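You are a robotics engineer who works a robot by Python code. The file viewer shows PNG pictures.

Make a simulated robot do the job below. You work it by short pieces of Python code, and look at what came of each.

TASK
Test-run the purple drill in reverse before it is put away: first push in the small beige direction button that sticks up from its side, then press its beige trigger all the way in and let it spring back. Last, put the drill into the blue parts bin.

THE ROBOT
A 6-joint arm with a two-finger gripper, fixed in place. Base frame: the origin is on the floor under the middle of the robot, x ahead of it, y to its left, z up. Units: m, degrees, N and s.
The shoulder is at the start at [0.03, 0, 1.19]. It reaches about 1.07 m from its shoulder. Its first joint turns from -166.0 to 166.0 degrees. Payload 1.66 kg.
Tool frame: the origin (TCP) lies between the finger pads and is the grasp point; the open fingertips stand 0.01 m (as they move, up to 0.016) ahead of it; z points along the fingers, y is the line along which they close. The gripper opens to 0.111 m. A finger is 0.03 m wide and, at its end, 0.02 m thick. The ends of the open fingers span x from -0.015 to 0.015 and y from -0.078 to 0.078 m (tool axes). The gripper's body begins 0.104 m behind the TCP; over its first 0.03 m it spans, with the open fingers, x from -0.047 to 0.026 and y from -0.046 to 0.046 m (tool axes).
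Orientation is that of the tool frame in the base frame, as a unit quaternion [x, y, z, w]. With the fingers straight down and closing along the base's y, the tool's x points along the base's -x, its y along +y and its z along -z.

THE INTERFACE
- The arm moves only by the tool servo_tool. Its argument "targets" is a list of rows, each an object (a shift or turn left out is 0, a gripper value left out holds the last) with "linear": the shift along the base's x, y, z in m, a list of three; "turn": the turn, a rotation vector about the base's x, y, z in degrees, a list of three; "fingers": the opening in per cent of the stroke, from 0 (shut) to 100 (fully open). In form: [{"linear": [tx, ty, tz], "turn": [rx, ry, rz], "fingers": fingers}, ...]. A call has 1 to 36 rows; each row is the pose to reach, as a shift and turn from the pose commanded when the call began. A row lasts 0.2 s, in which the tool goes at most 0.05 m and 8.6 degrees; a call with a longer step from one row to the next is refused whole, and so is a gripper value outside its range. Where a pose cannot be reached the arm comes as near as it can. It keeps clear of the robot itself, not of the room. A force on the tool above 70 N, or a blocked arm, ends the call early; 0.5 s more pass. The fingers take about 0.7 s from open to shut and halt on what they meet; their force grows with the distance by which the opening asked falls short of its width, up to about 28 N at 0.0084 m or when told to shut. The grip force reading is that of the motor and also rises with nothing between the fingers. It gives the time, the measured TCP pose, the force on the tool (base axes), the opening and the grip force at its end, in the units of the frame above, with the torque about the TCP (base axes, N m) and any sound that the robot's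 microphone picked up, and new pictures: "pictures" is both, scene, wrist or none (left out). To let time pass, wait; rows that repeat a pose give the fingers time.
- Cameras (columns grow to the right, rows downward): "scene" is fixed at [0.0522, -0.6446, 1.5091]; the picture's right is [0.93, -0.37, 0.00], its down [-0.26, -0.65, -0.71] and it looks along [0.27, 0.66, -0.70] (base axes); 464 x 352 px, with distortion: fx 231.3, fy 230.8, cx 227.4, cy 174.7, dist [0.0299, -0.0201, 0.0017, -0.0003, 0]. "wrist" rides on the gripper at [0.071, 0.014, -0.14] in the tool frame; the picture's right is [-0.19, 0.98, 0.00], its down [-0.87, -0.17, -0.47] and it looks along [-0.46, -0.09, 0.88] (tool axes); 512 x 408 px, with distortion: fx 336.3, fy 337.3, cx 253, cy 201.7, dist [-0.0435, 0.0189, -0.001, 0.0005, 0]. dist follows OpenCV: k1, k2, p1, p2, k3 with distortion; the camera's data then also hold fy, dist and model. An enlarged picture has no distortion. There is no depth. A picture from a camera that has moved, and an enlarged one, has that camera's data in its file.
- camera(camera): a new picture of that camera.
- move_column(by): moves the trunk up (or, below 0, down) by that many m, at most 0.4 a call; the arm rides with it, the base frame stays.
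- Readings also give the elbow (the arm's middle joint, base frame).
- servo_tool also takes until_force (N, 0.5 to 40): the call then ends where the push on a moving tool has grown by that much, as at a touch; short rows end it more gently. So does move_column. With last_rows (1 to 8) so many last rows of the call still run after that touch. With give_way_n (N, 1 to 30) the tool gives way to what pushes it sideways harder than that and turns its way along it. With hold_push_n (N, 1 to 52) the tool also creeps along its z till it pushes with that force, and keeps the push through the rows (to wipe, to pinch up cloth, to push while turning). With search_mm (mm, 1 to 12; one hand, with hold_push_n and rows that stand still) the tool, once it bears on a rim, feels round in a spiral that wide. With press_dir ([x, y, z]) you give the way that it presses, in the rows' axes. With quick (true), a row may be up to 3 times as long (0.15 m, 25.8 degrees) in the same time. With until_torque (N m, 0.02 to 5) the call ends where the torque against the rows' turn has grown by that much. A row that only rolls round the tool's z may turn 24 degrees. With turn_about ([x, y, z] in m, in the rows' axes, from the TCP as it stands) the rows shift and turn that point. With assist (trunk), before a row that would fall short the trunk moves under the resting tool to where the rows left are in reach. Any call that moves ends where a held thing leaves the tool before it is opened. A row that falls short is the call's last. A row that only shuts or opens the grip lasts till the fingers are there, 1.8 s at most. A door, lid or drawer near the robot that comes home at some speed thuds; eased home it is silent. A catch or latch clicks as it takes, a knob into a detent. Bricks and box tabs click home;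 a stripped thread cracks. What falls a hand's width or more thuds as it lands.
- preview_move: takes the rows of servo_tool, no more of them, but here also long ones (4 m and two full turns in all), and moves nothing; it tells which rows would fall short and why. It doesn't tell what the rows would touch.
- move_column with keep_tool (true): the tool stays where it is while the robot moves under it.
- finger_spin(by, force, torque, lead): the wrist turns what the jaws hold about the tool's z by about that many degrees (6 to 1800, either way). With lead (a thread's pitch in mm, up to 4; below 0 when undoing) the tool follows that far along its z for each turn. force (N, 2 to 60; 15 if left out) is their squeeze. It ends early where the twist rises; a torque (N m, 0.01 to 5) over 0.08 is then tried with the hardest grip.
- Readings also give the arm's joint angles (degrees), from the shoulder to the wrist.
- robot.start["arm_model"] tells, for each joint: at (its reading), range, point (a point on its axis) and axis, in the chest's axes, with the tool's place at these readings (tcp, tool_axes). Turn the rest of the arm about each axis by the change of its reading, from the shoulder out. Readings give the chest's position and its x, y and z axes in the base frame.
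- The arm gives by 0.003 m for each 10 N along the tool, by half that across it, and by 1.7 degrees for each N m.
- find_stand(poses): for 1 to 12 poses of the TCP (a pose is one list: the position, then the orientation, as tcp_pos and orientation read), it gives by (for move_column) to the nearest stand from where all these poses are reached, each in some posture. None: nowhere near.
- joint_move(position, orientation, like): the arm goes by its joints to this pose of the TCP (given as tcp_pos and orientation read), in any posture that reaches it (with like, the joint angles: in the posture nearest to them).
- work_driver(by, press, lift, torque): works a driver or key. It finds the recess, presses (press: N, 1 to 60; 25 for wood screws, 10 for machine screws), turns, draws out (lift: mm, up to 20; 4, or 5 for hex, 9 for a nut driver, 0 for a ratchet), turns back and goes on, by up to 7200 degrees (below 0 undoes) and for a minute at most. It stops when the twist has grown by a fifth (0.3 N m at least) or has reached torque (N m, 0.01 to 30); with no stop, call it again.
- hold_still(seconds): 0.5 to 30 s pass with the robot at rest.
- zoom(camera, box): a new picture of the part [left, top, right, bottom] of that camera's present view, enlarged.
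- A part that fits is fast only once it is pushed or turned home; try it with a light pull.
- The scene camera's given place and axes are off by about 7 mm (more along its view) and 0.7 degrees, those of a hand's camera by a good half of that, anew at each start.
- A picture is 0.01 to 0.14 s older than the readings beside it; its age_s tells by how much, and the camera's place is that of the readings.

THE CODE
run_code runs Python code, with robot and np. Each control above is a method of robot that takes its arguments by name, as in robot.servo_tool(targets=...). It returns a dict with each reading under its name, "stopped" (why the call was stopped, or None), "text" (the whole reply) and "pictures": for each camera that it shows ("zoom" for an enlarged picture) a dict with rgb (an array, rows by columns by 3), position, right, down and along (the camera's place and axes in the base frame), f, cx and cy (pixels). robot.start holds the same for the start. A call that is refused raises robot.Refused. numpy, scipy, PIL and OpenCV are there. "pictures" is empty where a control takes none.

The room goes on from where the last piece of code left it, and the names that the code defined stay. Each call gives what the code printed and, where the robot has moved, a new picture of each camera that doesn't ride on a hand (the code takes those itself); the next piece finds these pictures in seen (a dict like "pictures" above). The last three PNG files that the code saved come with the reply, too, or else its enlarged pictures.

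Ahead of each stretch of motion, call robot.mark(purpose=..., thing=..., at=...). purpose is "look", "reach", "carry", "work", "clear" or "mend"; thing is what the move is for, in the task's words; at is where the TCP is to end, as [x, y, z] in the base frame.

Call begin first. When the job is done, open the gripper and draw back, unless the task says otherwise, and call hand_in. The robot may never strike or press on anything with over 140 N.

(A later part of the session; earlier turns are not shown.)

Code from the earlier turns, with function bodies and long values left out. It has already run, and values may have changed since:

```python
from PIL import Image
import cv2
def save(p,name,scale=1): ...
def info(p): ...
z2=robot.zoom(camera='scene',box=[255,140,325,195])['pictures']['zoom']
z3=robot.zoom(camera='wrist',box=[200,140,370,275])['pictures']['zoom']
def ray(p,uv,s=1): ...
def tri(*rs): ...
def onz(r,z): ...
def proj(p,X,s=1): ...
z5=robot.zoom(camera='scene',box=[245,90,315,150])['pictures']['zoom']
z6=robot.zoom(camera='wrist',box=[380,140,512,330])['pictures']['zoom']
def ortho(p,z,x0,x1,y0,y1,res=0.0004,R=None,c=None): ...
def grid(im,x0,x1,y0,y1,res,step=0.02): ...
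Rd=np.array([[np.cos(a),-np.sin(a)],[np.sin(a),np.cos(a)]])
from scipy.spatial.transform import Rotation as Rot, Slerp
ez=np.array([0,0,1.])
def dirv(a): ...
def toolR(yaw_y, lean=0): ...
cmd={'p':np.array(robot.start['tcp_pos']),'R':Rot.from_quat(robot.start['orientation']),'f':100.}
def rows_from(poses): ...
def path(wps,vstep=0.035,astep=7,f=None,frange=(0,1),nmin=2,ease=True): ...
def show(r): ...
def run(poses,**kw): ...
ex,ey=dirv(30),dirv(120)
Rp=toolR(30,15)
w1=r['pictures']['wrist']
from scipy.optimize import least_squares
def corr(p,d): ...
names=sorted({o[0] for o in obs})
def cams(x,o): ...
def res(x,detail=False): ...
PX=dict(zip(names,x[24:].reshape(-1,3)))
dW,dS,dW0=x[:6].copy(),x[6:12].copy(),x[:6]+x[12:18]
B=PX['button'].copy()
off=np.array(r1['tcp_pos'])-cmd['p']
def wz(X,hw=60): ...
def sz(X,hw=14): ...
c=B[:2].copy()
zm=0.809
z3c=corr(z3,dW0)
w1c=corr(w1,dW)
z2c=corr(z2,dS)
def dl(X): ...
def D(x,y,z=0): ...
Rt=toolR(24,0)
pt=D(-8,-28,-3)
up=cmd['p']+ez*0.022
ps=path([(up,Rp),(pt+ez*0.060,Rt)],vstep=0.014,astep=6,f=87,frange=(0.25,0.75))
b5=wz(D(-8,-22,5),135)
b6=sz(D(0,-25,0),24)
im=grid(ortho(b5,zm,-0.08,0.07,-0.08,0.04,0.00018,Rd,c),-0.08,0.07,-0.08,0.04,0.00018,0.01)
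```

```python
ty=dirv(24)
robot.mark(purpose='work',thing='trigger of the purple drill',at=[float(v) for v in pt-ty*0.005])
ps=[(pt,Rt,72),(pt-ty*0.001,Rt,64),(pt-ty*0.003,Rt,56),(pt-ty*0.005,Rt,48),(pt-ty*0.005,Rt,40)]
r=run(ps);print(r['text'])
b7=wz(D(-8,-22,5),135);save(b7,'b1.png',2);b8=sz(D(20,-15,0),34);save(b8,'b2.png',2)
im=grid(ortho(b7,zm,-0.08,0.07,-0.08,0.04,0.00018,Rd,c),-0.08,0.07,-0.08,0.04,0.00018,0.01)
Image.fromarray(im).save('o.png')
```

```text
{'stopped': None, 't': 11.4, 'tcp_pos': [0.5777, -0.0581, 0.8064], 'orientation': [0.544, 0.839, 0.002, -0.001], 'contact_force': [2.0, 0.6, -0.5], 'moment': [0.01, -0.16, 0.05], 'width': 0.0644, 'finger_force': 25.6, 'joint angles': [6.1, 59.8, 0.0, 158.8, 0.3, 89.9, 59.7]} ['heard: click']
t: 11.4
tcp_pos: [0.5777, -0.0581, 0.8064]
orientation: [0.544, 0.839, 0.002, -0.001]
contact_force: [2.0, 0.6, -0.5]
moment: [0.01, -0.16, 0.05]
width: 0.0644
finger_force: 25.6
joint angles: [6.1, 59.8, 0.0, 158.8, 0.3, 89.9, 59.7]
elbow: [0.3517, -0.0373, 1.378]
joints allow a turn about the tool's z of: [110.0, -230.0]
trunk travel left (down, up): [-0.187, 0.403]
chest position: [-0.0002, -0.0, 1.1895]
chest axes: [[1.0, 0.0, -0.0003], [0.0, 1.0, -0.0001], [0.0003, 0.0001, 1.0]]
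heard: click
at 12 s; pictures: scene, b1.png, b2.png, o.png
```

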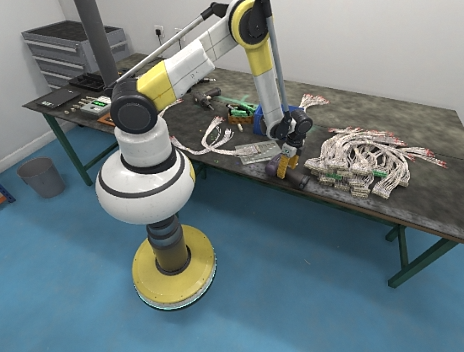

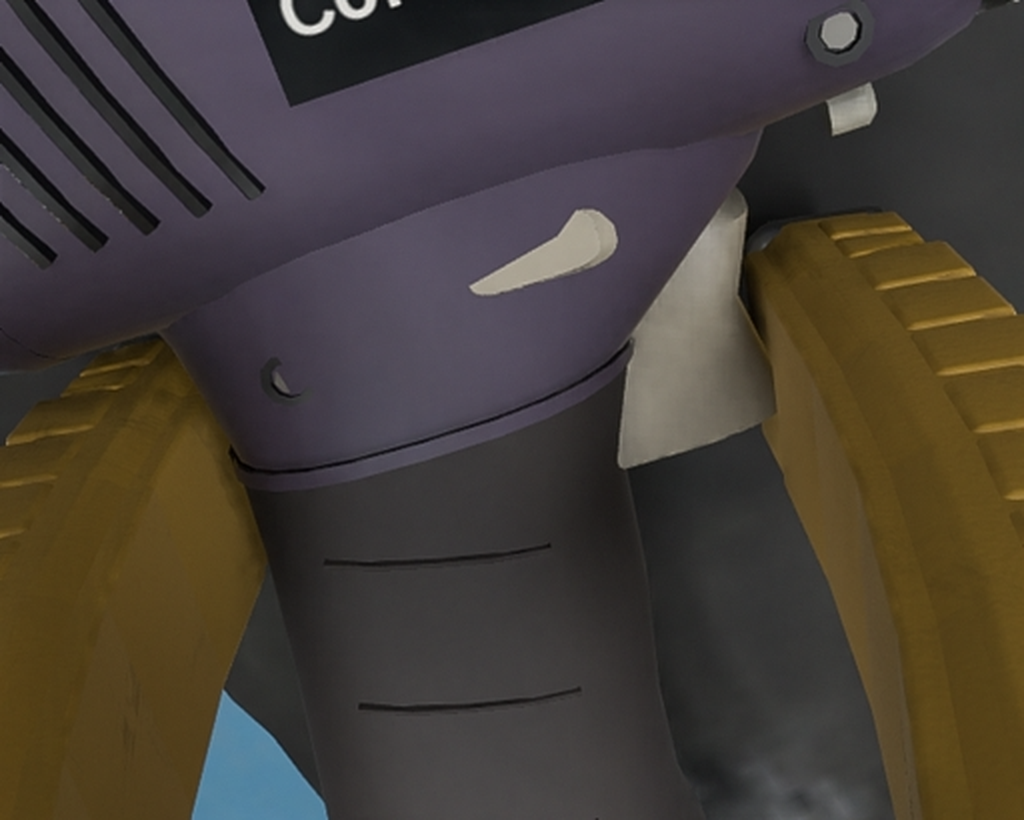

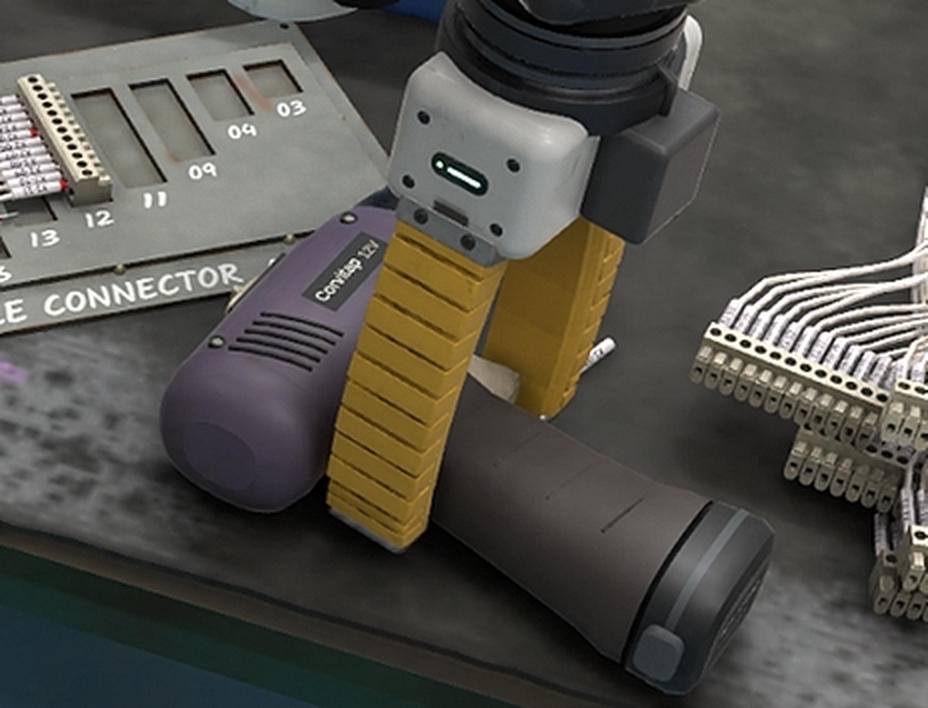

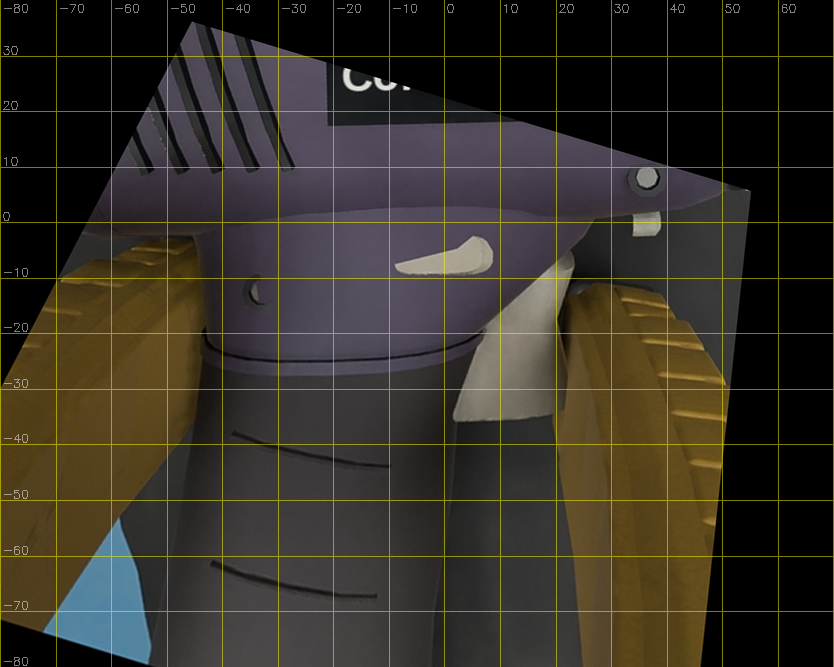

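```python
robot.mark(purpose='work',thing='trigger of the purple drill (let it spring back)',at=[float(v) for v in pt-ty*0.001])
r=run([(pt-ty*0.005,Rt,60),(pt-ty*0.003,Rt,70),(pt-ty*0.001,Rt,80)]);print(r['text'])
b9=wz(D(-8,-22,5),135)
im=grid(ortho(b9,zm,-0.08,0.07,-0.08,0.04,0.00018,Rd,c),-0.08,0.07,-0.08,0.04,0.00018,0.01)
Image.fromarray(im).save('o.png')
z5c=corr(z5,dS)
for k,uv in {'bl':(148,508),'br':(638,615)}.items(): print(k,onz(ray(z5c,uv,2),0.7835))
for zt in (0.905,0.910,0.915):
  for k,uv in {'tl':(163,276),'tr':(708,384),'trr':(751,213),'tback':(338,140)}.items(): print(zt,k,onz(ray(z5c,uv,2),zt))
z6c=corr(z6,dW0)
print(tri(ray(z6c,(952,250),2),ray(z5c,(201,311),2)),tri(ray(z6c,(782,131),2),ray(z5c,(178,511),2)))
for a_,b_ in [((201,311),(178,511)),((332,337),(301,537)),((466,363),(428,565)),((604,391),(557,594))]:
    q=onz(ray(z5c,b_,2),0.79); o,d=ray(z5c,a_,2); t=((q-o)[:2]@d[:2])/(d[:2]@d[:2]); print(q,o+t*d)
```

```text
{'stopped': None, 't': 13.2, 'tcp_pos': [0.5785, -0.0567, 0.8067], 'orientation': [0.545, 0.839, -0.001, 0.001], 'contact_force': [-0.6, 0.4, 0.2], 'moment': [0.0, 0.02, 0.01], 'width': 0.0893, 'finger_force': 0.7, 'joint angles': [5.8, 59.8, 0.0, 158.3, -0.2, 90.0, 60.1]} []
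t: 13.2
tcp_pos: [0.5785, -0.0567, 0.8067]
orientation: [0.545, 0.839, -0.001, 0.001]
contact_force: [-0.6, 0.4, 0.2]
moment: [0.0, 0.02, 0.01]
width: 0.0893
finger_force: 0.7
joint angles: [5.8, 59.8, 0.0, 158.3, -0.2, 90.0, 60.1]
elbow: [0.3532, -0.035, 1.3804]
joints allow a turn about the tool's z of: [110.0, -230.0]
trunk travel left (down, up): [-0.187, 0.403]
chest position: [-0.0005, -0.0, 1.1895]
chest axes: [[1.0, 0.0, 0.0], [0.0, 1.0, -0.0001], [0.0, 0.0001, 1.0]]
bl [0.5819 0.2856 0.7835]
br [0.7505 0.133  0.7835]
0.905 tl [0.5773 0.2859 0.905 ]
0.905 tr [0.7507 0.1282 0.905 ]
0.905 trr [0.8514 0.2423 0.905 ]
0.905 tback [0.7094 0.3685 0.905 ]
0.91 tl [0.573  0.2783 0.91  ]
0.91 tr [0.745  0.1218 0.91  ]
0.91 trr [0.8449 0.2349 0.91  ]
0.91 tback [0.704  0.3601 0.91  ]
0.915 tl [0.5687 0.2706 0.915 ]
0.915 tr [0.7392 0.1154 0.915 ]
0.915 trr [0.8383 0.2276 0.915 ]
0.915 tback [0.6986 0.3517 0.915 ]
(array([0.587 , 0.2679, 0.8955]), [np.float64(0.0006767113950560553), np.float64(0.000676711395056015)]) (array([0.5868, 0.2676, 0.7919]), [np.float64(0.0007286029576444247), np.float64(0.0007286029576445193)])
[0.5891 0.2702 0.79  ] [0.5891 0.2702 0.8941]
[0.6326 0.2317 0.79  ] [0.6326 0.2317 0.8938]
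[0.6761 0.192  0.79  ] [0.6756 0.1924 0.8943]
[0.719  0.1523 0.79  ] [0.7186 0.1526 0.8944]
at 13 s; pictures: scene, o.png
```

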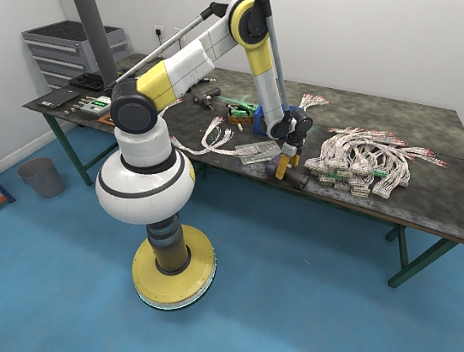

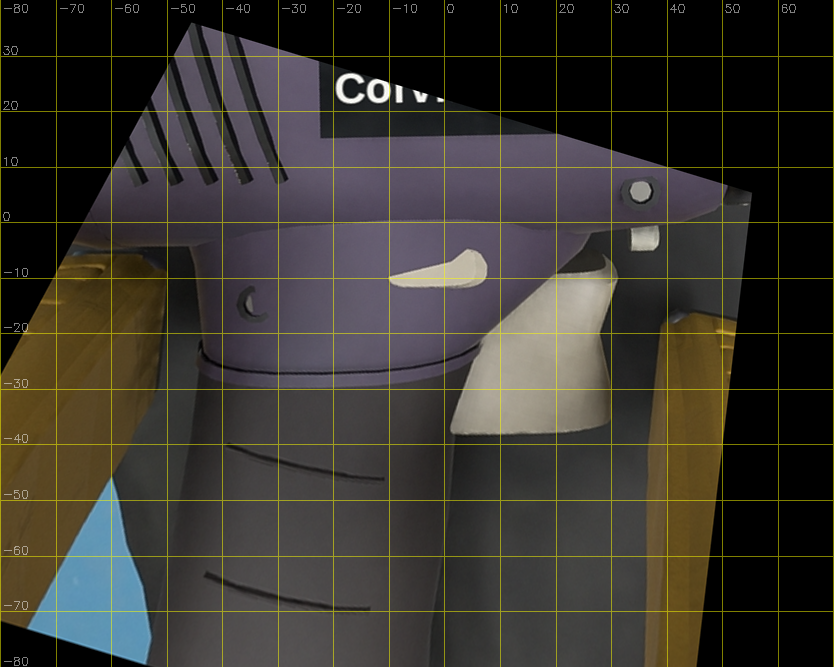

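```python
from scipy.optimize import minimize
import time
S=[(-48,29,0,27),(-36,29,0,27),(-24,29,0,27),(-12,29,0,26.5),(0,29,0,26),(12,29,0,26),(25,29,0,25.5),(38,29,0,24.5),(50,29,0,23.5),(60,29,0,23),(70,29,0,22),(80,29,0,21.5),(92,29.5,0,20.5),(104,30,0,19)]
S+=[(-58,29+9*np.cos(t),9*np.sin(t),17) for t in np.arange(8)*np.pi/4]
S+=[(xx,30.5,0,3) for xx in range(124,161,3)]
iS=len(S);S+=[(-5,58,0,5),(-13,57,0,3),(5,57,0,3)]
for yy,xr,xf,rr_ in [(-15,-44,8,17),(-28,-45,4,17),(-40,-47,2,17),(-50,-49,1.5,17.5),(-60,-52,1,18),(-70,-54,0,18.5),(-80,-57,-1,19),(-90,-60,-1.5,20),(-100,-62,-1,21),(-110,-63,0,22),(-119,-63,1,22)]:
    S+=[(xr+rr_,yy,0,rr_),(xf-rr_,yy,0,rr_)]
S+=[(-31+23*np.cos(t),-132,14*np.sin(t),8) for t in np.arange(12)*np.pi/6]
iT=len(S);S+=[(22,-27,0,7),(22,-13,0,7),(0,0,-20,4),(-59,-120,0,6)]
S=np.array(S,float)
L_,W_,H_,Hf=229,146,119,63
boxes=[((-3,-3,-30),(L_+3,W_+3,0)),((-3,-3,0),(0,W_+3,H_)),((-3,-3,0),(L_+3,0,H_)),((-3,W_,0),(L_+3,W_+3,H_)),((L_,-3,0),(L_+3,W_+3,Hf)),((L_,-3,0),(L_+3,8,H_)),((L_,W_-8,0),(L_+3,W_+3,H_)),((0,0,97),(10,W_,110))]
bn=['floor','rear','near','far','front','flN','flF','ledge']
Bc=np.array([(np.array(a_)+b_)/2 for a_,b_ in boxes]);Bh=np.array([(np.array(b_)-a_)/2 for a_,b_ in boxes])
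def sd(P):
    q=np.abs(P[:,None,:]-Bc)-Bh
    return np.linalg.norm(np.maximum(q,0),axis=2)+np.minimum(q.max(2),0)
com=np.array([-3,-5,0.])
def clear(R,t): return sd(R.apply(S[:,:3]-com)+t)-S[:,3:4]
from scipy.optimize import linprog
def settle(R,t,n=150):
    for it in range(n):
        P=R.apply(S[:,:3]-com);d=sd(P+t)-S[:,3:4];I,J=np.where(d<8)
        st=1.5 if it<n-25 else 0.3
        if len(I)==0: t=t-np.array([0,0,5.]);continue
        g=np.stack([(sd(P[I]+t+e*0.01)-sd(P[I]+t-e*0.01))[np.arange(len(I)),J]/0.02 for e in np.eye(3)],1)
        A=np.c_[g,np.cross(P[I],g)/80]
        cc=np.array([0,0,1,0,0,0.])
        lp=linprog(np.r_[cc+0.02,-cc+0.02],A_ub=-np.c_[A,-A],b_ub=np.maximum(d[I,J],-0.2),bounds=(0,st))
        if lp.x is None: break
        dx=lp.x[:6]-lp.x[6:]
        t=t+dx[:3];R=Rot.from_rotvec(dx[3:]/80)*R
        if np.abs(dx).max()<0.01: break
    return R,t
def Rypr(yaw,pitch,roll): # pitch>0: bit up ; roll>0: handle up
    return Rot.from_euler('ZYX',[yaw,-pitch,-roll],degrees=True)
def desc(R,t):
    e=R.as_euler('ZYX',degrees=True);d=clear(R,t);I,J=np.where(d<0.5)
    P=R.apply(S[:,:3]-com)+t
    return 'yaw %.0f pitch %.0f roll %.0f com %s top %.0f'%(e[0],-e[1],-e[2],t.round(),(P[:,2]+S[:,3]).max()),sorted({(bn[j],int(S[i,0]),int(S[i,1])) for i,j in zip(I,J)})
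rng=np.random.default_rng(0);t0=time.time();found=[]
while time.time()-t0<40:
    R=Rypr(rng.uniform(-180,180),rng.uniform(-30,60),rng.uniform(-10,80));t=np.array([rng.uniform(50,180),rng.uniform(40,110),rng.uniform(55,95)])
    if clear(R,t).min()<0: continue
    R,t=settle(R,t);found.append((t[2],R,t))
found.sort(key=lambda a:a[0]);sel=[]
for h,R,t in found:
    if all((R*q[1].inv()).magnitude()>0.15 for q in sel): sel.append((h,R,t));print(len(sel)-1,*desc(R,t))
    if len(sel)>16:break
print(len(found))
```

```text
0 yaw 147 pitch -2 roll 47 com [155.  74.  51.] top 162 [('far', -21, -119), ('far', 160, 30), ('floor', -36, 29), ('floor', -24, 29), ('floor', -12, 29), ('floor', -5, 58), ('floor', 0, 29), ('floor', 12, 29), ('floor', 25, 29), ('near', -58, 35)]
1 yaw 156 pitch -2 roll 48 com [162.  69.  52.] top 164 [('far', -22, -110), ('far', -21, -119), ('floor', -36, 29), ('floor', -24, 29), ('floor', -12, 29), ('floor', -5, 58), ('floor', 0, 29), ('floor', 12, 29), ('floor', 25, 29), ('near', -58, 35)]
2 yaw -33 pitch -4 roll 52 com [80. 73. 54.] top 173 [('far', -58, 35), ('flN', 160, 30), ('floor', -5, 58), ('floor', 25, 29), ('floor', 38, 29), ('floor', 50, 29), ('floor', 60, 29), ('floor', 70, 29), ('floor', 80, 29), ('floor', 92, 29), ('floor', 104, 30), ('front', 160, 30), ('ledge', -40, -90), ('near', 160, 30)]
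3 yaw -162 pitch -5 roll 55 com [149.  72.  56.] top 178 [('far', -41, -100), ('far', -40, -90), ('floor', -5, 58), ('floor', 60, 29), ('floor', 80, 29), ('floor', 92, 29), ('floor', 104, 30), ('front', -58, 35), ('near', 160, 30), ('rear', 160, 30)]
4 yaw 18 pitch -5 roll 55 com [80. 74. 56.] top 178 [('far', 160, 30), ('flF', 160, 30), ('floor', -5, 58), ('floor', 60, 29), ('floor', 80, 29), ('floor', 92, 29), ('floor', 104, 30), ('front', 160, 30), ('near', -41, -100), ('near', -40, -90), ('rear', -58, 35)]
5 yaw -19 pitch -5 roll 55 com [68. 64. 56.] top 179 [('floor', -5, 58), ('floor', 60, 29), ('floor', 80, 29), ('floor', 92, 29), ('floor', 104, 30), ('front', 160, 30), ('ledge', -38, -80)]
6 yaw 146 pitch 9 roll 42 com [179.  74.  57.] top 156 [('far', 160, 30), ('flF', -22, -110), ('floor', -58, 35), ('floor', -48, 29), ('front', -58, 20), ('front', -58, 22), ('front', -30, -40), ('near', -58, 35)]
7 yaw -65 pitch 42 roll -7 com [141.  69.  57.] top 173 [('far', -58, 35), ('floor', -58, 29), ('floor', -41, -119), ('near', -11, -132), ('near', 104, 30)]
8 yaw 115 pitch 42 roll -7 com [88. 77. 57.] top 173 [('far', -11, -132), ('far', 104, 30), ('floor', -58, 29), ('floor', -41, -119), ('near', -58, 35)]
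9 yaw 80 pitch 45 roll -7 com [93. 59. 59.] top 180 [('far', 92, 29), ('floor', -58, 29), ('floor', -41, -119), ('near', -58, 29), ('near', -41, -119)]
10 yaw -100 pitch 45 roll -7 com [150.  87.  59.] top 180 [('far', -58, 29), ('far', -41, -119), ('floor', -58, 29), ('floor', -41, -119), ('near', 92, 29)]
11 yaw 94 pitch 45 roll -7 com [72. 68. 59.] top 181 [('far', 92, 29), ('floor', -58, 29), ('floor', -41, -119), ('near', -58, 29)]
12 yaw -86 pitch 45 roll -7 com [148.  78.  59.] top 181 [('far', -58, 29), ('floor', -58, 29), ('floor', -41, -119), ('near', 92, 29)]
13 yaw 1 pitch 12 roll 46 com [78. 96. 61.] top 164 [('far', -36, 29), ('far', -24, 29), ('far', -12, 29), ('far', 0, 29), ('far', 12, 29), ('far', 25, 29), ('floor', -58, 35), ('front', 145, 30), ('front', 148, 30), ('ledge', -41, -100), ('near', -41, -119)]
14 yaw -8 pitch 12 roll 45 com [90. 90. 61.] top 162 [('far', -58, 35), ('far', -48, 29), ('floor', -58, 35), ('front', 130, 30), ('front', 133, 30), ('ledge', -41, -100), ('near', -41, -119)]
15 yaw -37 pitch 13 roll 47 com [108.  75.  62.] top 166 [('far', -58, 35), ('flN', 133, 30), ('flN', 136, 30), ('floor', -58, 35), ('front', 104, 30), ('front', 127, 30), ('ledge', -41, -100)]
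16 yaw -51 pitch 36 roll 14 com [163.  70.  63.] top 156 [('far', -58, 35), ('flN', 104, 30), ('floor', -58, 29), ('front', 25, 29), ('front', 38, 29), ('near', -11, -132)]
527
at 13 s; pictures: none, as the robot has not moved
```

```python
pg=D(-24.3,-55,-1.5); Rg=toolR(22,-25)
ps=[(D(-10.3,-37,-3),toolR(24,0),76),(D(-12.5,-47,-2.5),toolR(24,-1),74),(D(-18,-52,-2),toolR(23,-7),67),(D(-22.5,-54,-1.5),toolR(22.5,-14),64),(D(-24,-55,-1.5),toolR(22,-21),64),(pg,Rg,64)]
print(robot.preview_move(targets=rows_from(ps))['text'])
robot.mark(purpose='reach',thing='handle of the purple drill',at=[float(v) for v in pg])
r=run(ps);print(pg,dl(r['tcp_pos']))
w2=corr(robot.camera(camera='wrist')['pictures']['wrist'],dW);save(w2,'b1.png',2);b10=sz(D(0,-30,0),30);save(b10,'b2.png',2)
im=grid(ortho(w2,zm,-0.1,0.14,-0.1,0.08,0.00025,Rd,c),-0.1,0.14,-0.1,0.08,0.00025,0.02)
Image.fromarray(im).save('o.png')
```

```text
every row is in reach
{'stopped': None, 't': 14.7, 'tcp_pos': [0.5792, -0.0863, 0.808], 'orientation': [0.545, 0.81, 0.119, -0.179], 'contact_force': [-0.1, -0.1, -0.4], 'moment': [0.01, 0.0, -0.01], 'width': 0.0711, 'finger_force': 1.1, 'joint angles': [17.4, 67.2, 0.0, 150.2, 19.5, 105.6, 53.0]} []
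[ 0.5796 -0.0881  0.8075] [-23.7216 -53.2594  -1.    ]
at 15 s; pictures: scene, b1.png, b2.png, o.png
```

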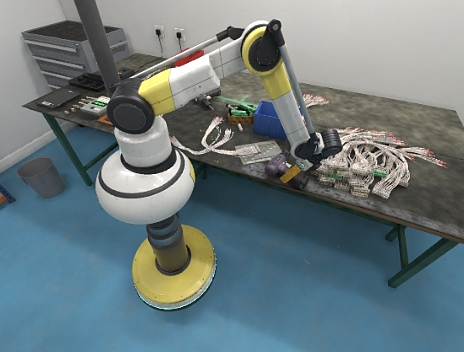

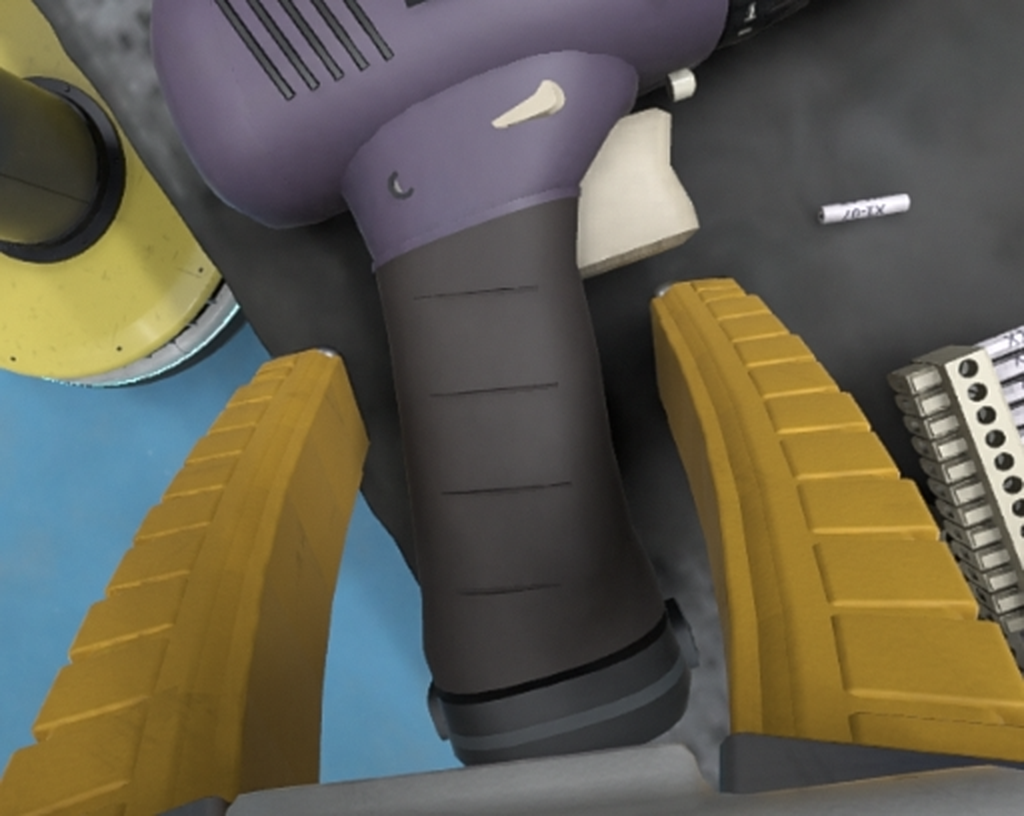

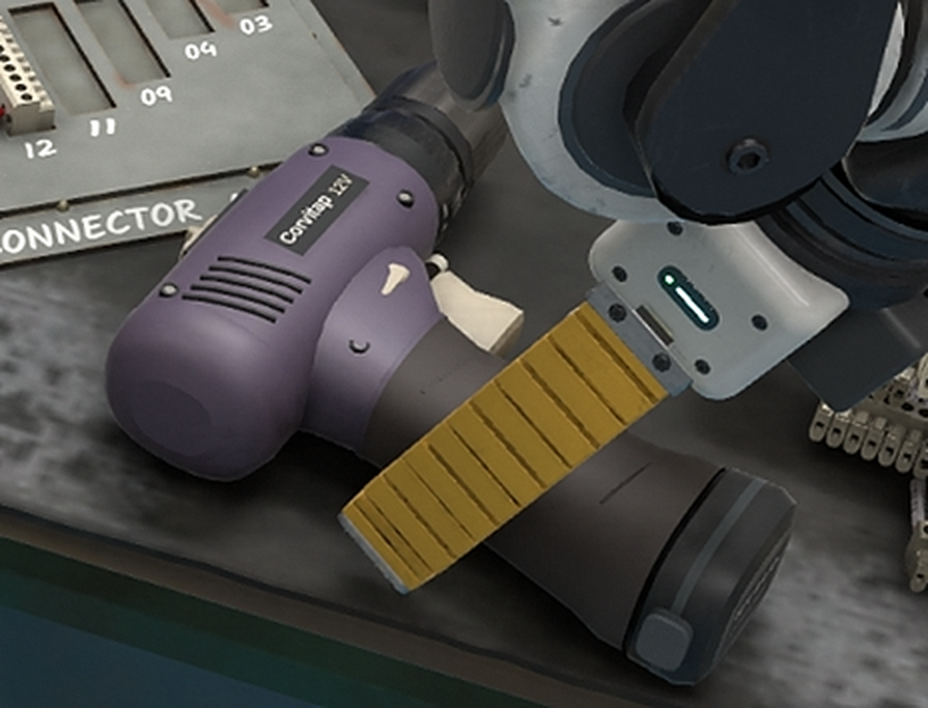

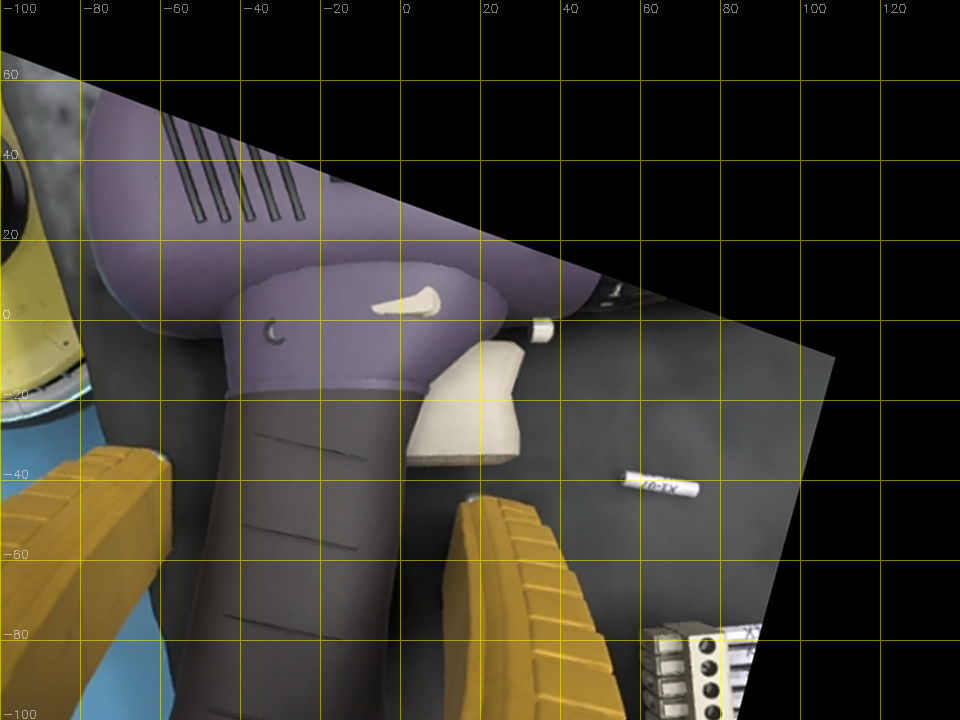

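```python
r=run([(pg,Rg,0)]);rg=r
w3=corr(robot.camera(camera='wrist')['pictures']['wrist'],dW);save(w3,'b0.png',2)
if 0.04<r['width']<0.056:
    A0=D(0,29,0);ps=[]
    for th,h in [(3,1),(8,2.5),(14,5),(21,9),(28,15),(34,23),(38,32),(40,40)]:
        Q=Rot.from_rotvec(-ex*np.radians(th));ps.append((A0+Q.apply(pg-A0)+ez*h/1000,Q*Rg,None))
    pv=robot.preview_move(targets=rows_from(ps))['text'];print(pv)
```

```text
{'stopped': None, 't': 16.1, 'tcp_pos': [0.5792, -0.0873, 0.8097], 'orientation': [0.544, 0.81, 0.121, -0.18], 'contact_force': [-1.2, -2.8, -0.4], 'moment': [0.03, -0.18, 0.0], 'width': 0.0454, 'finger_force': 28.0, 'joint angles': [17.6, 67.2, 0.0, 150.2, 19.8, 105.6, 53.1]} []
every row is in reach
at 16 s; pictures: scene, b0.png
```

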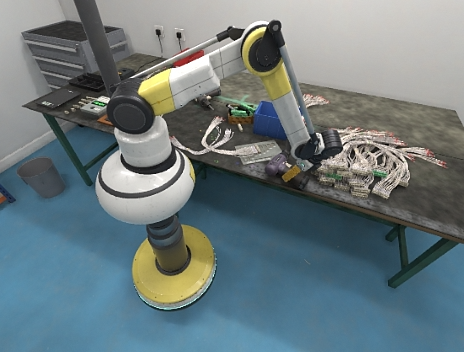

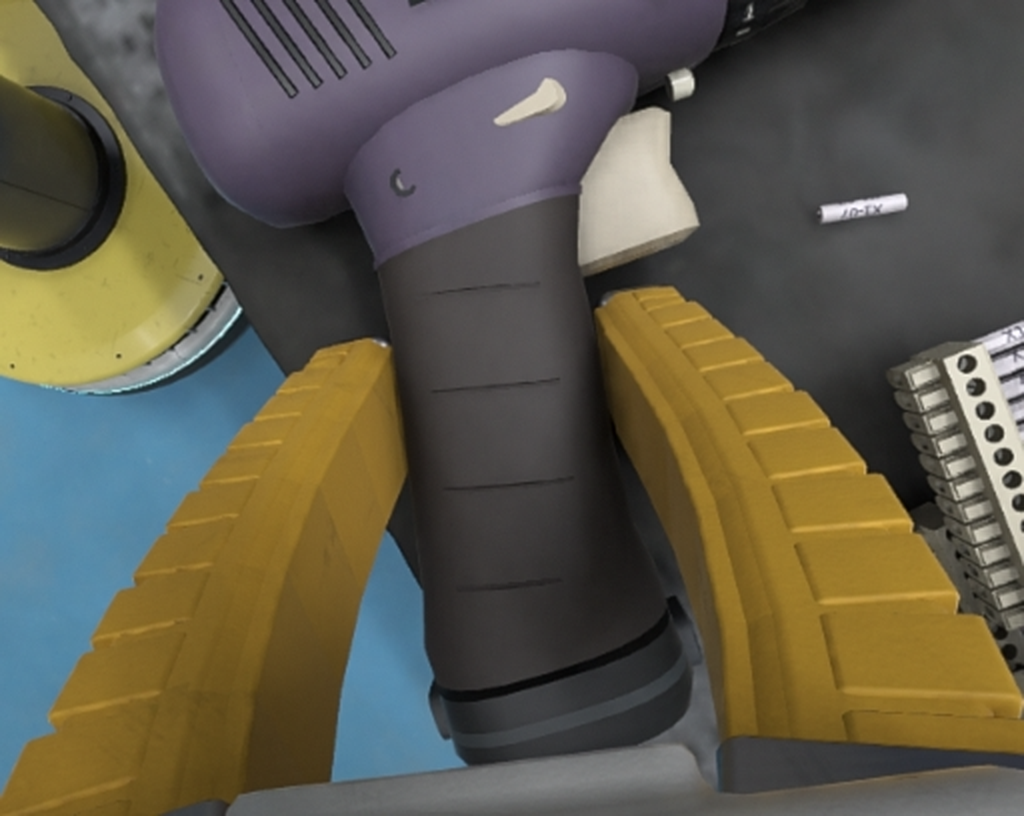

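```python
robot.mark(purpose='carry',thing='purple drill',at=[float(v) for v in ps[-1][0]])
r=run(ps);rl=r
w4=corr(robot.camera(camera='wrist')['pictures']['wrist'],dW);save(w4,'b1.png',2);b11=sz(D(20,-20,70),42);save(b11,'b2.png',2)
```

```text
{'stopped': None, 't': 18.2, 'tcp_pos': [0.5704, -0.0717, 0.9009], 'orientation': [0.547, 0.826, -0.036, 0.129], 'contact_force': [-0.7, 0.1, -8.9], 'moment': [-0.25, 0.04, 0.03], 'width': 0.0439, 'finger_force': 24.4, 'joint angles': [2.5, 43.8, 0.0, 156.4, -11.3, 79.4, 65.5]} []
at 18 s; pictures: scene, b1.png, b2.png
```

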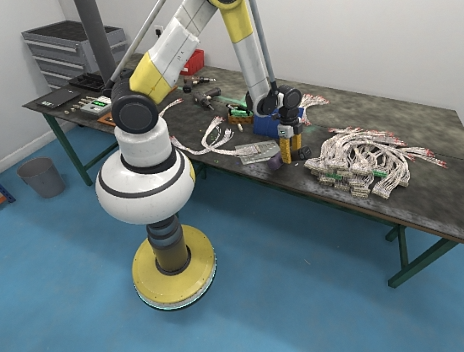

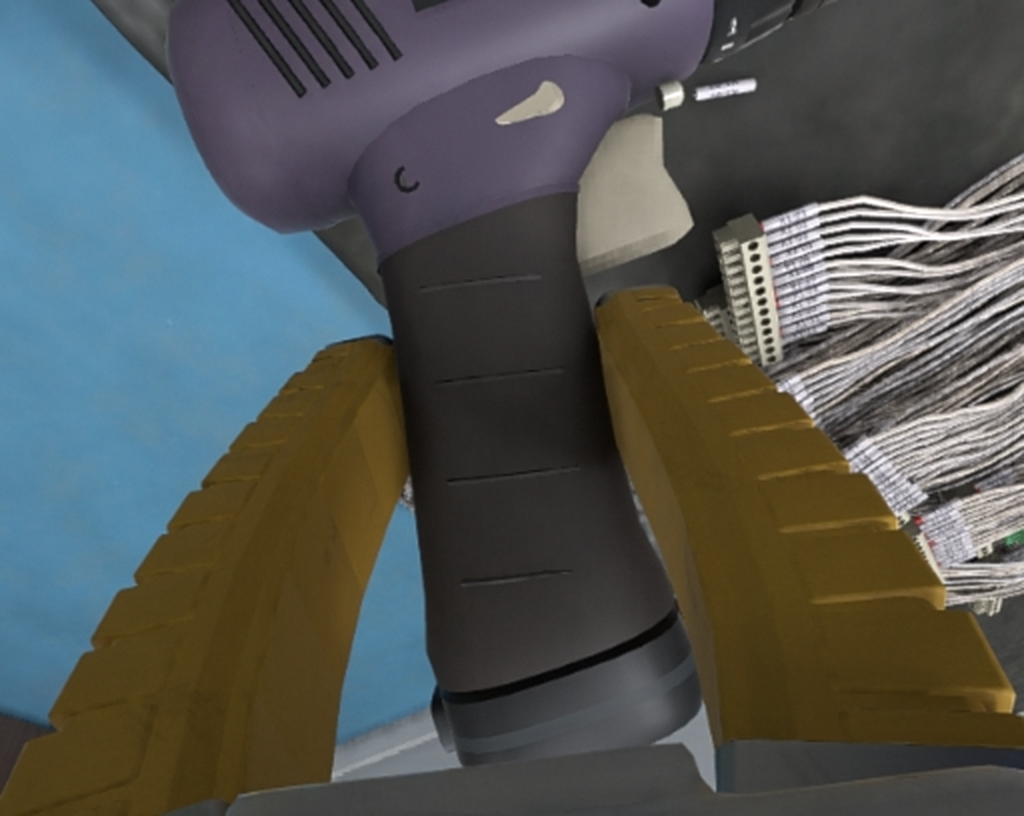

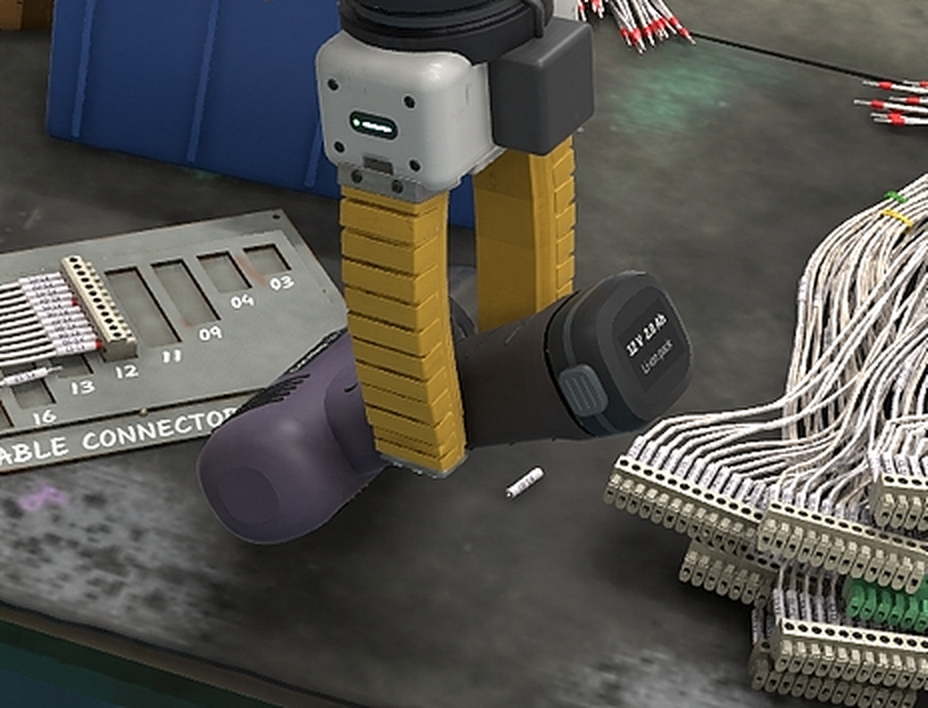

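```python
feat={'vent1':((289,99),21.5),'vent5':((391,59),21.5),'screw_h':((399,185),16),'btn_rear':((493,125),17),'led':((682,85),1),'trig':((698,228),4),'l1a':((414,298),13.5),'l1b':((538,287),13.5),
'l2a':((431,396),14.5),'l2b':((557,384),14.5),'l3a':((441,493),15.5),'l3b':((571,483),15.5),'l4a':((455,595),17.5),'l4b':((560,586),18)}
M3={k:dl(onz(ray(w2,uv,2),zm+h/1000)) for k,(uv,h) in feat.items()}
for k in M3: print(k,M3[k].round(1))
M3['rear']=dl(tri(ray(z3c,(450,118),2),ray(z2c,(193,408),2))[0]);M3['clip']=np.array([-61,-120.6,-2.1]);M3['bit']=dl(PX['bit']);print(M3['rear'])
for k in ('screw_rear','screw_ft','screw_fb','lab1','lab2','lab3','lab4'):M3[k]=dl(PX[k])
R0d=Rot.from_euler('z',30,degrees=True);t0d=np.r_[c,zm]
def TT(r): return np.array(r['tcp_pos']),Rot.from_quat(r['orientation'])
pT,RT=TT(rg);hand0=(RT.inv().apply(t0d-pT),RT.inv()*R0d)
def fitpose(r,ob,h=None):
    h=h or hand0;pT,RT=TT(r);Ri=RT*h[1];ti=pT+RT.apply(h[0])
    def f(x): 
        R=Rot.from_rotvec(x[3:])*Ri;t=ti+x[:3]
        return np.concatenate([(proj(p,t+R.apply(M3[k]/1000),2)-uv)/s for p,k,uv,s in ob])
    s=least_squares(f,np.zeros(6),x_scale=0.01,loss='soft_l1');R=Rot.from_rotvec(s.x[3:])*Ri;t=ti+s.x[:3]
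    print('res',s.fun.round(1),'slip(tool axes)',RT.inv().apply(np.degrees(s.x[3:])).round(1),(s.x[:3]*1000).round(1))
    return (RT.inv().apply(t-pT),RT.inv()*R),(t,R)
ob=[(w4,k,uv,2) for k,uv in {'vent1':(302,96),'vent5':(399,57),'screw_h':(406,179),'btn_rear':(497,121),'led':(670,95),'trig':(693,223),'l1a':(420,289),'l1b':(540,277),'l2a':(436,383),'l2b':(563,370),'l3a':(446,481),'l3b':(578,468),'l4a':(461,584),'l4b':(571,571)}.items()]
ob+=[(b11,'rear',(240,497),3),(b11,'clip',(580,391),3)]
hand,(td,Rdw)=fitpose(rl,ob);print(Rdw.as_euler('ZYX',degrees=True))
com=np.array([-6,-23,0.])
Rb=Rot.from_euler('z',-42.3,degrees=True);tb=np.array([0.5773,0.2859,0.786])+Rb.apply([0.003,0.003,0])
for yaw,tt in [(150,(155,85,75)),(155,(155,82,75)),(160,(158,80,75)),(163,(160,78,78))]:
    R,t=Rypr(yaw,0,48),np.array(tt,float);print(clear(R,t).min(0).round(1));R,t=settle(R,t);print(*desc(R,t),clear(R,t).min(0).round(1))
```

```text
vent1 [-44.4  13.8  21.5]
vent5 [-22.4  14.   21.5]
screw_h [-29.3  -8.   16. ]
btn_rear [-7.2 -3.3 17. ]
led [35.1 -3.   1. ]
trig [ 28.5 -34.2   4. ]
l1a [-33.9 -30.6  13.5]
l1b [ -8.4 -36.6  13.5]
l2a [-36.7 -51.3  14.5]
l2b [-10.6 -56.9  14.5]
l3a [-40.8 -71.4  15.5]
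l3b [-14.  -77.3  15.5]
l4a [-44.3 -92.6  17.5]
l4b [-22.4 -96.7  18. ]
[-72.557   26.7538   2.0413]
res [-0.7  0.1  0.5  1.4 -0.1 -0.  -0.1  0.7  0.7 -0.6 -0.7  0.2 -0.2 -0.6
  0.7 -0.5  0.3  0.1 -0.6 -0.4  0.5 -0.3 -0.1 -0.4  0.5  0.4 -0.8  0.4
  0.9 -2.4 -1.1  0. ] slip(tool axes) [ 3.2 -4.7  0.4] [ 2.1 -2.  -3.8]
[ 27.8478   3.6653 -44.3104]
[ 9.4 -4.5  4.1  5.8 24.9 33.6 10.3 50.2]
yaw 150 pitch -0 roll 48 com [155.  85.  75.] top 173 [('rear', 151, 30), ('rear', 154, 30), ('rear', 157, 30)] [ 9.4 -4.5  4.1  5.8 24.9 33.6 10.3 50.2]
[ 9.4 -3.6  3.3  5.4 20.8 29.3 10.6 49.5]
yaw 155 pitch -0 roll 48 com [155.  82.  75.] top 173 [('rear', 145, 30), ('rear', 148, 30), ('rear', 151, 30), ('rear', 154, 30)] [ 9.4 -3.6  3.3  5.4 20.8 29.3 10.6 49.5]
[ 9.4 -4.2  4.1  4.6 14.  22.3  9.5 50.5]
yaw 160 pitch -0 roll 48 com [158.  80.  75.] top 173 [('rear', 148, 30), ('rear', 151, 30), ('rear', 154, 30)] [ 9.4 -4.2  4.1  4.6 14.  22.3  9.5 50.5]
[12.4 -3.6  3.9  7.1  9.8 17.6 11.4 48.8]
yaw 163 pitch -0 roll 48 com [160.  78.  78.] top 176 [('rear', 148, 30), ('rear', 151, 30), ('rear', 154, 30), ('rear', 157, 30)] [12.4 -3.6  3.9  7.1  9.8 17.6 11.4 48.8]
at 18 s; pictures: none, as the robot has not moved
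```

```python
head=S[:,1]>-35
def margins(R,t):
    P=R.apply(S[:,:3]-com)+t;rr_=S[:,3]
    return dict(rear=(P[:,0]-rr_).min(),front=L_-(P[head,0]+rr_[head]).max(),near=(P[:,1]-rr_).min(),far=W_-(P[head,1]+rr_[head]).max())
for yaw in (146,149,152,155,158):
  for nearm in (5,9):
    for roll in np.arange(40,60,0.5):
        R=Rypr(yaw,-1,roll);t=np.array([150,70,60.]);m=margins(R,t)
        t[0]+=(m['front']-m['rear'])/2;t[1]+=nearm-m['near'];P=R.apply(S[:,:3]-com)+t;t[2]-=(P[:,2]-S[:,3]).min()
        d=clear(R,t)
        if d[~head].min()>0:
            i=np.argmin(np.where(head,1e3,d[:,3]));P=R.apply(S[:,:3]-com)+t
            print(yaw,roll,t.round(1),{k:round(v,1) for k,v in margins(R,t).items()},'rim u',P[i,0].round(),S[i,:2],'barrel gap',d[:iS,0].min().round(1));break
```

```text
146 49.0 [171.   87.2  66.1] {'rear': np.float64(11.4), 'front': np.float64(11.4), 'near': np.float64(5.0), 'far': np.float64(-7.5)} rim u 215.0 [ -22. -110.] barrel gap 0.2
146 50.0 [170.6  90.6  67.1] {'rear': np.float64(11.4), 'front': np.float64(11.4), 'near': np.float64(9.0), 'far': np.float64(-11.5)} rim u 214.0 [ -22. -110.] barrel gap 0.5
149 49.0 [171.3  86.1  66.1] {'rear': np.float64(8.5), 'front': np.float64(8.5), 'near': np.float64(5.0), 'far': np.float64(1.9)} rim u 213.0 [ -22. -110.] barrel gap 0.2
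149 50.0 [170.9  89.5  67.1] {'rear': np.float64(8.5), 'front': np.float64(8.5), 'near': np.float64(9.0), 'far': np.float64(-2.1)} rim u 212.0 [ -22. -110.] barrel gap 0.5
152 49.0 [171.4  84.8  66.1] {'rear': np.float64(5.9), 'front': np.float64(5.9), 'near': np.float64(5.0), 'far': np.float64(11.6)} rim u 211.0 [ -22. -110.] barrel gap 0.2
152 50.5 [170.8  87.9  67.5] {'rear': np.float64(6.0), 'front': np.float64(6.0), 'near': np.float64(9.0), 'far': np.float64(7.6)} rim u 210.0 [ -22. -110.] barrel gap 0.7
155 49.5 [171.1  83.   66.6] {'rear': np.float64(3.6), 'front': np.float64(3.6), 'near': np.float64(5.0), 'far': np.float64(21.6)} rim u 208.0 [ -22. -110.] barrel gap 0.4
155 50.5 [170.8  86.4  67.5] {'rear': np.float64(3.6), 'front': np.float64(3.6), 'near': np.float64(9.0), 'far': np.float64(17.6)} rim u 208.0 [ -22. -110.] barrel gap 0.7
158 49.5 [170.9  81.4  66.6] {'rear': np.float64(1.6), 'front': np.float64(1.6), 'near': np.float64(5.0), 'far': np.float64(31.9)} rim u 206.0 [ -22. -110.] barrel gap 0.4
158 50.5 [170.6  84.7  67.5] {'rear': np.float64(1.6), 'front': np.float64(1.6), 'near': np.float64(9.0), 'far': np.float64(27.9)} rim u 205.0 [ -22. -110.] barrel gap 0.7
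at 18 s; pictures: none, as the robot has not moved
```

```python
def tcp_for(R,t,h):
    Rw=Rb*R;tw=tb+Rb.apply((t-R.apply(com))/1000)
    RT=Rw*h[1].inv();return tw-RT.apply(h[0]),RT
def inbin(p,RT,h):
    Rw=RT*h[1];tw=p+RT.apply(h[0]);R=Rb.inv()*Rw
    return R,Rb.inv().apply(tw-tb)*1000+R.apply(com)
pf,Rf=tcp_for(Rypr(151.5,-1,50),np.array([171,87,67.]),hand);print(pf,Rf.apply([0,0,1]))
ph,Rh=tcp_for(Rypr(151.5,-6,50),np.array([183,89,218.]),hand);print(ph)
sl=Slerp([0,1],Rot.concatenate([cmd['R'],Rh]))
ps=path([(np.array([0.60,-0.04,1.01]),sl(0.15)),(np.array([0.68,0.07,1.055]),sl(0.6)),(ph,Rh)],vstep=0.028,astep=6)
print(len(ps),[clear(*inbin(p,R,hand)).min().round() for p,R,_ in ps])
pv=robot.preview_move(targets=rows_from(ps+[(pf,Rf,None)]))['text'];print(pv)
```

```text
[0.7922 0.2233 0.8771] [ 0.2982  0.2153 -0.9299]
[0.8017 0.2188 1.0297]
22 [np.float64(71.0), np.float64(67.0), np.float64(62.0), np.float64(55.0), np.float64(49.0), np.float64(48.0), np.float64(49.0), np.float64(52.0), np.float64(57.0), np.float64(64.0), np.float64(63.0), np.float64(61.0), np.float64(59.0), np.float64(58.0), np.float64(57.0), np.float64(54.0), np.float64(52.0), np.float64(49.0), np.float64(45.0), np.float64(43.0), np.float64(45.0), np.float64(39.0)]
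every row is in reach
at 18 s; pictures: scene
```

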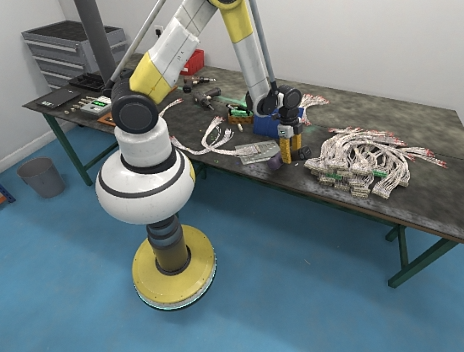

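```python
robot.mark(purpose='carry',thing='purple drill into the blue parts bin',at=[float(v) for v in pf])
r=run(ps);rh=r
w5=corr(robot.camera(camera='wrist')['pictures']['wrist'],dW);save(w5,'b1.png',2);b12=sz(np.array([0.73,0.26,0.93]),42);save(b12,'b2.png',2)
def Bw(u,v,z): return tb+Rb.apply(np.array([u,v,z])/1000)
def overlay(p,r,h,name):
    im=np.array(Image.fromarray(p['rgb'].astype(np.uint8)).resize((p['rgb'].shape[1]*2,p['rgb'].shape[0]*2),Image.LANCZOS))
    E=[((-3,-3,H_),(L_+3,-3,H_)),((-3,W_+3,H_),(L_+3,W_+3,H_)),((-3,-3,H_),(-3,W_+3,H_)),((L_+3,-3,Hf),(L_+3,W_+3,Hf)),((0,W_,0),(L_,W_,0)),((L_,0,0),(L_,W_,0)),((0,0,0),(0,W_,0)),((0,0,0),(L_,0,0)),((L_+3,W_+3,0),(L_+3,W_+3,H_)),((L_+3,-3,0),(L_+3,-3,H_))]
    def dot(X,col,rad):
        d=X-p['position']
        if d@p['along']/np.linalg.norm(d)>0.6: cv2.circle(im,tuple(int(round(v)) for v in proj(p,X,2)),rad,col,-1)
    for a_,b_ in E:
        for s in np.linspace(0,1,30): dot(Bw(*(np.array(a_)*(1-s)+np.array(b_)*s)),(255,255,0),1)
    pT,RT=TT(r)
    for k in M3: dot(pT+RT.apply(h[0]+h[1].apply(M3[k]/1000)),(255,0,0),2)
    Image.fromarray(im).save(name)
overlay(w5,r,hand,'b1.png');overlay(b12,r,hand,'b2.png')
```

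```text
{'stopped': None, 't': 23.0, 'tcp_pos': [0.802, 0.221, 1.0313], 'orientation': [-0.131, 0.974, 0.049, 0.178], 'contact_force': [-0.5, 0.3, -8.4], 'moment': [-0.09, -0.22, -0.02], 'width': 0.0439, 'finger_force': 24.7, 'joint angles': [-15.1, 53.3, 0.0, 115.5, 3.0, 68.9, -0.8]} []
at 23 s; pictures: scene, b1.png, b2.png
```

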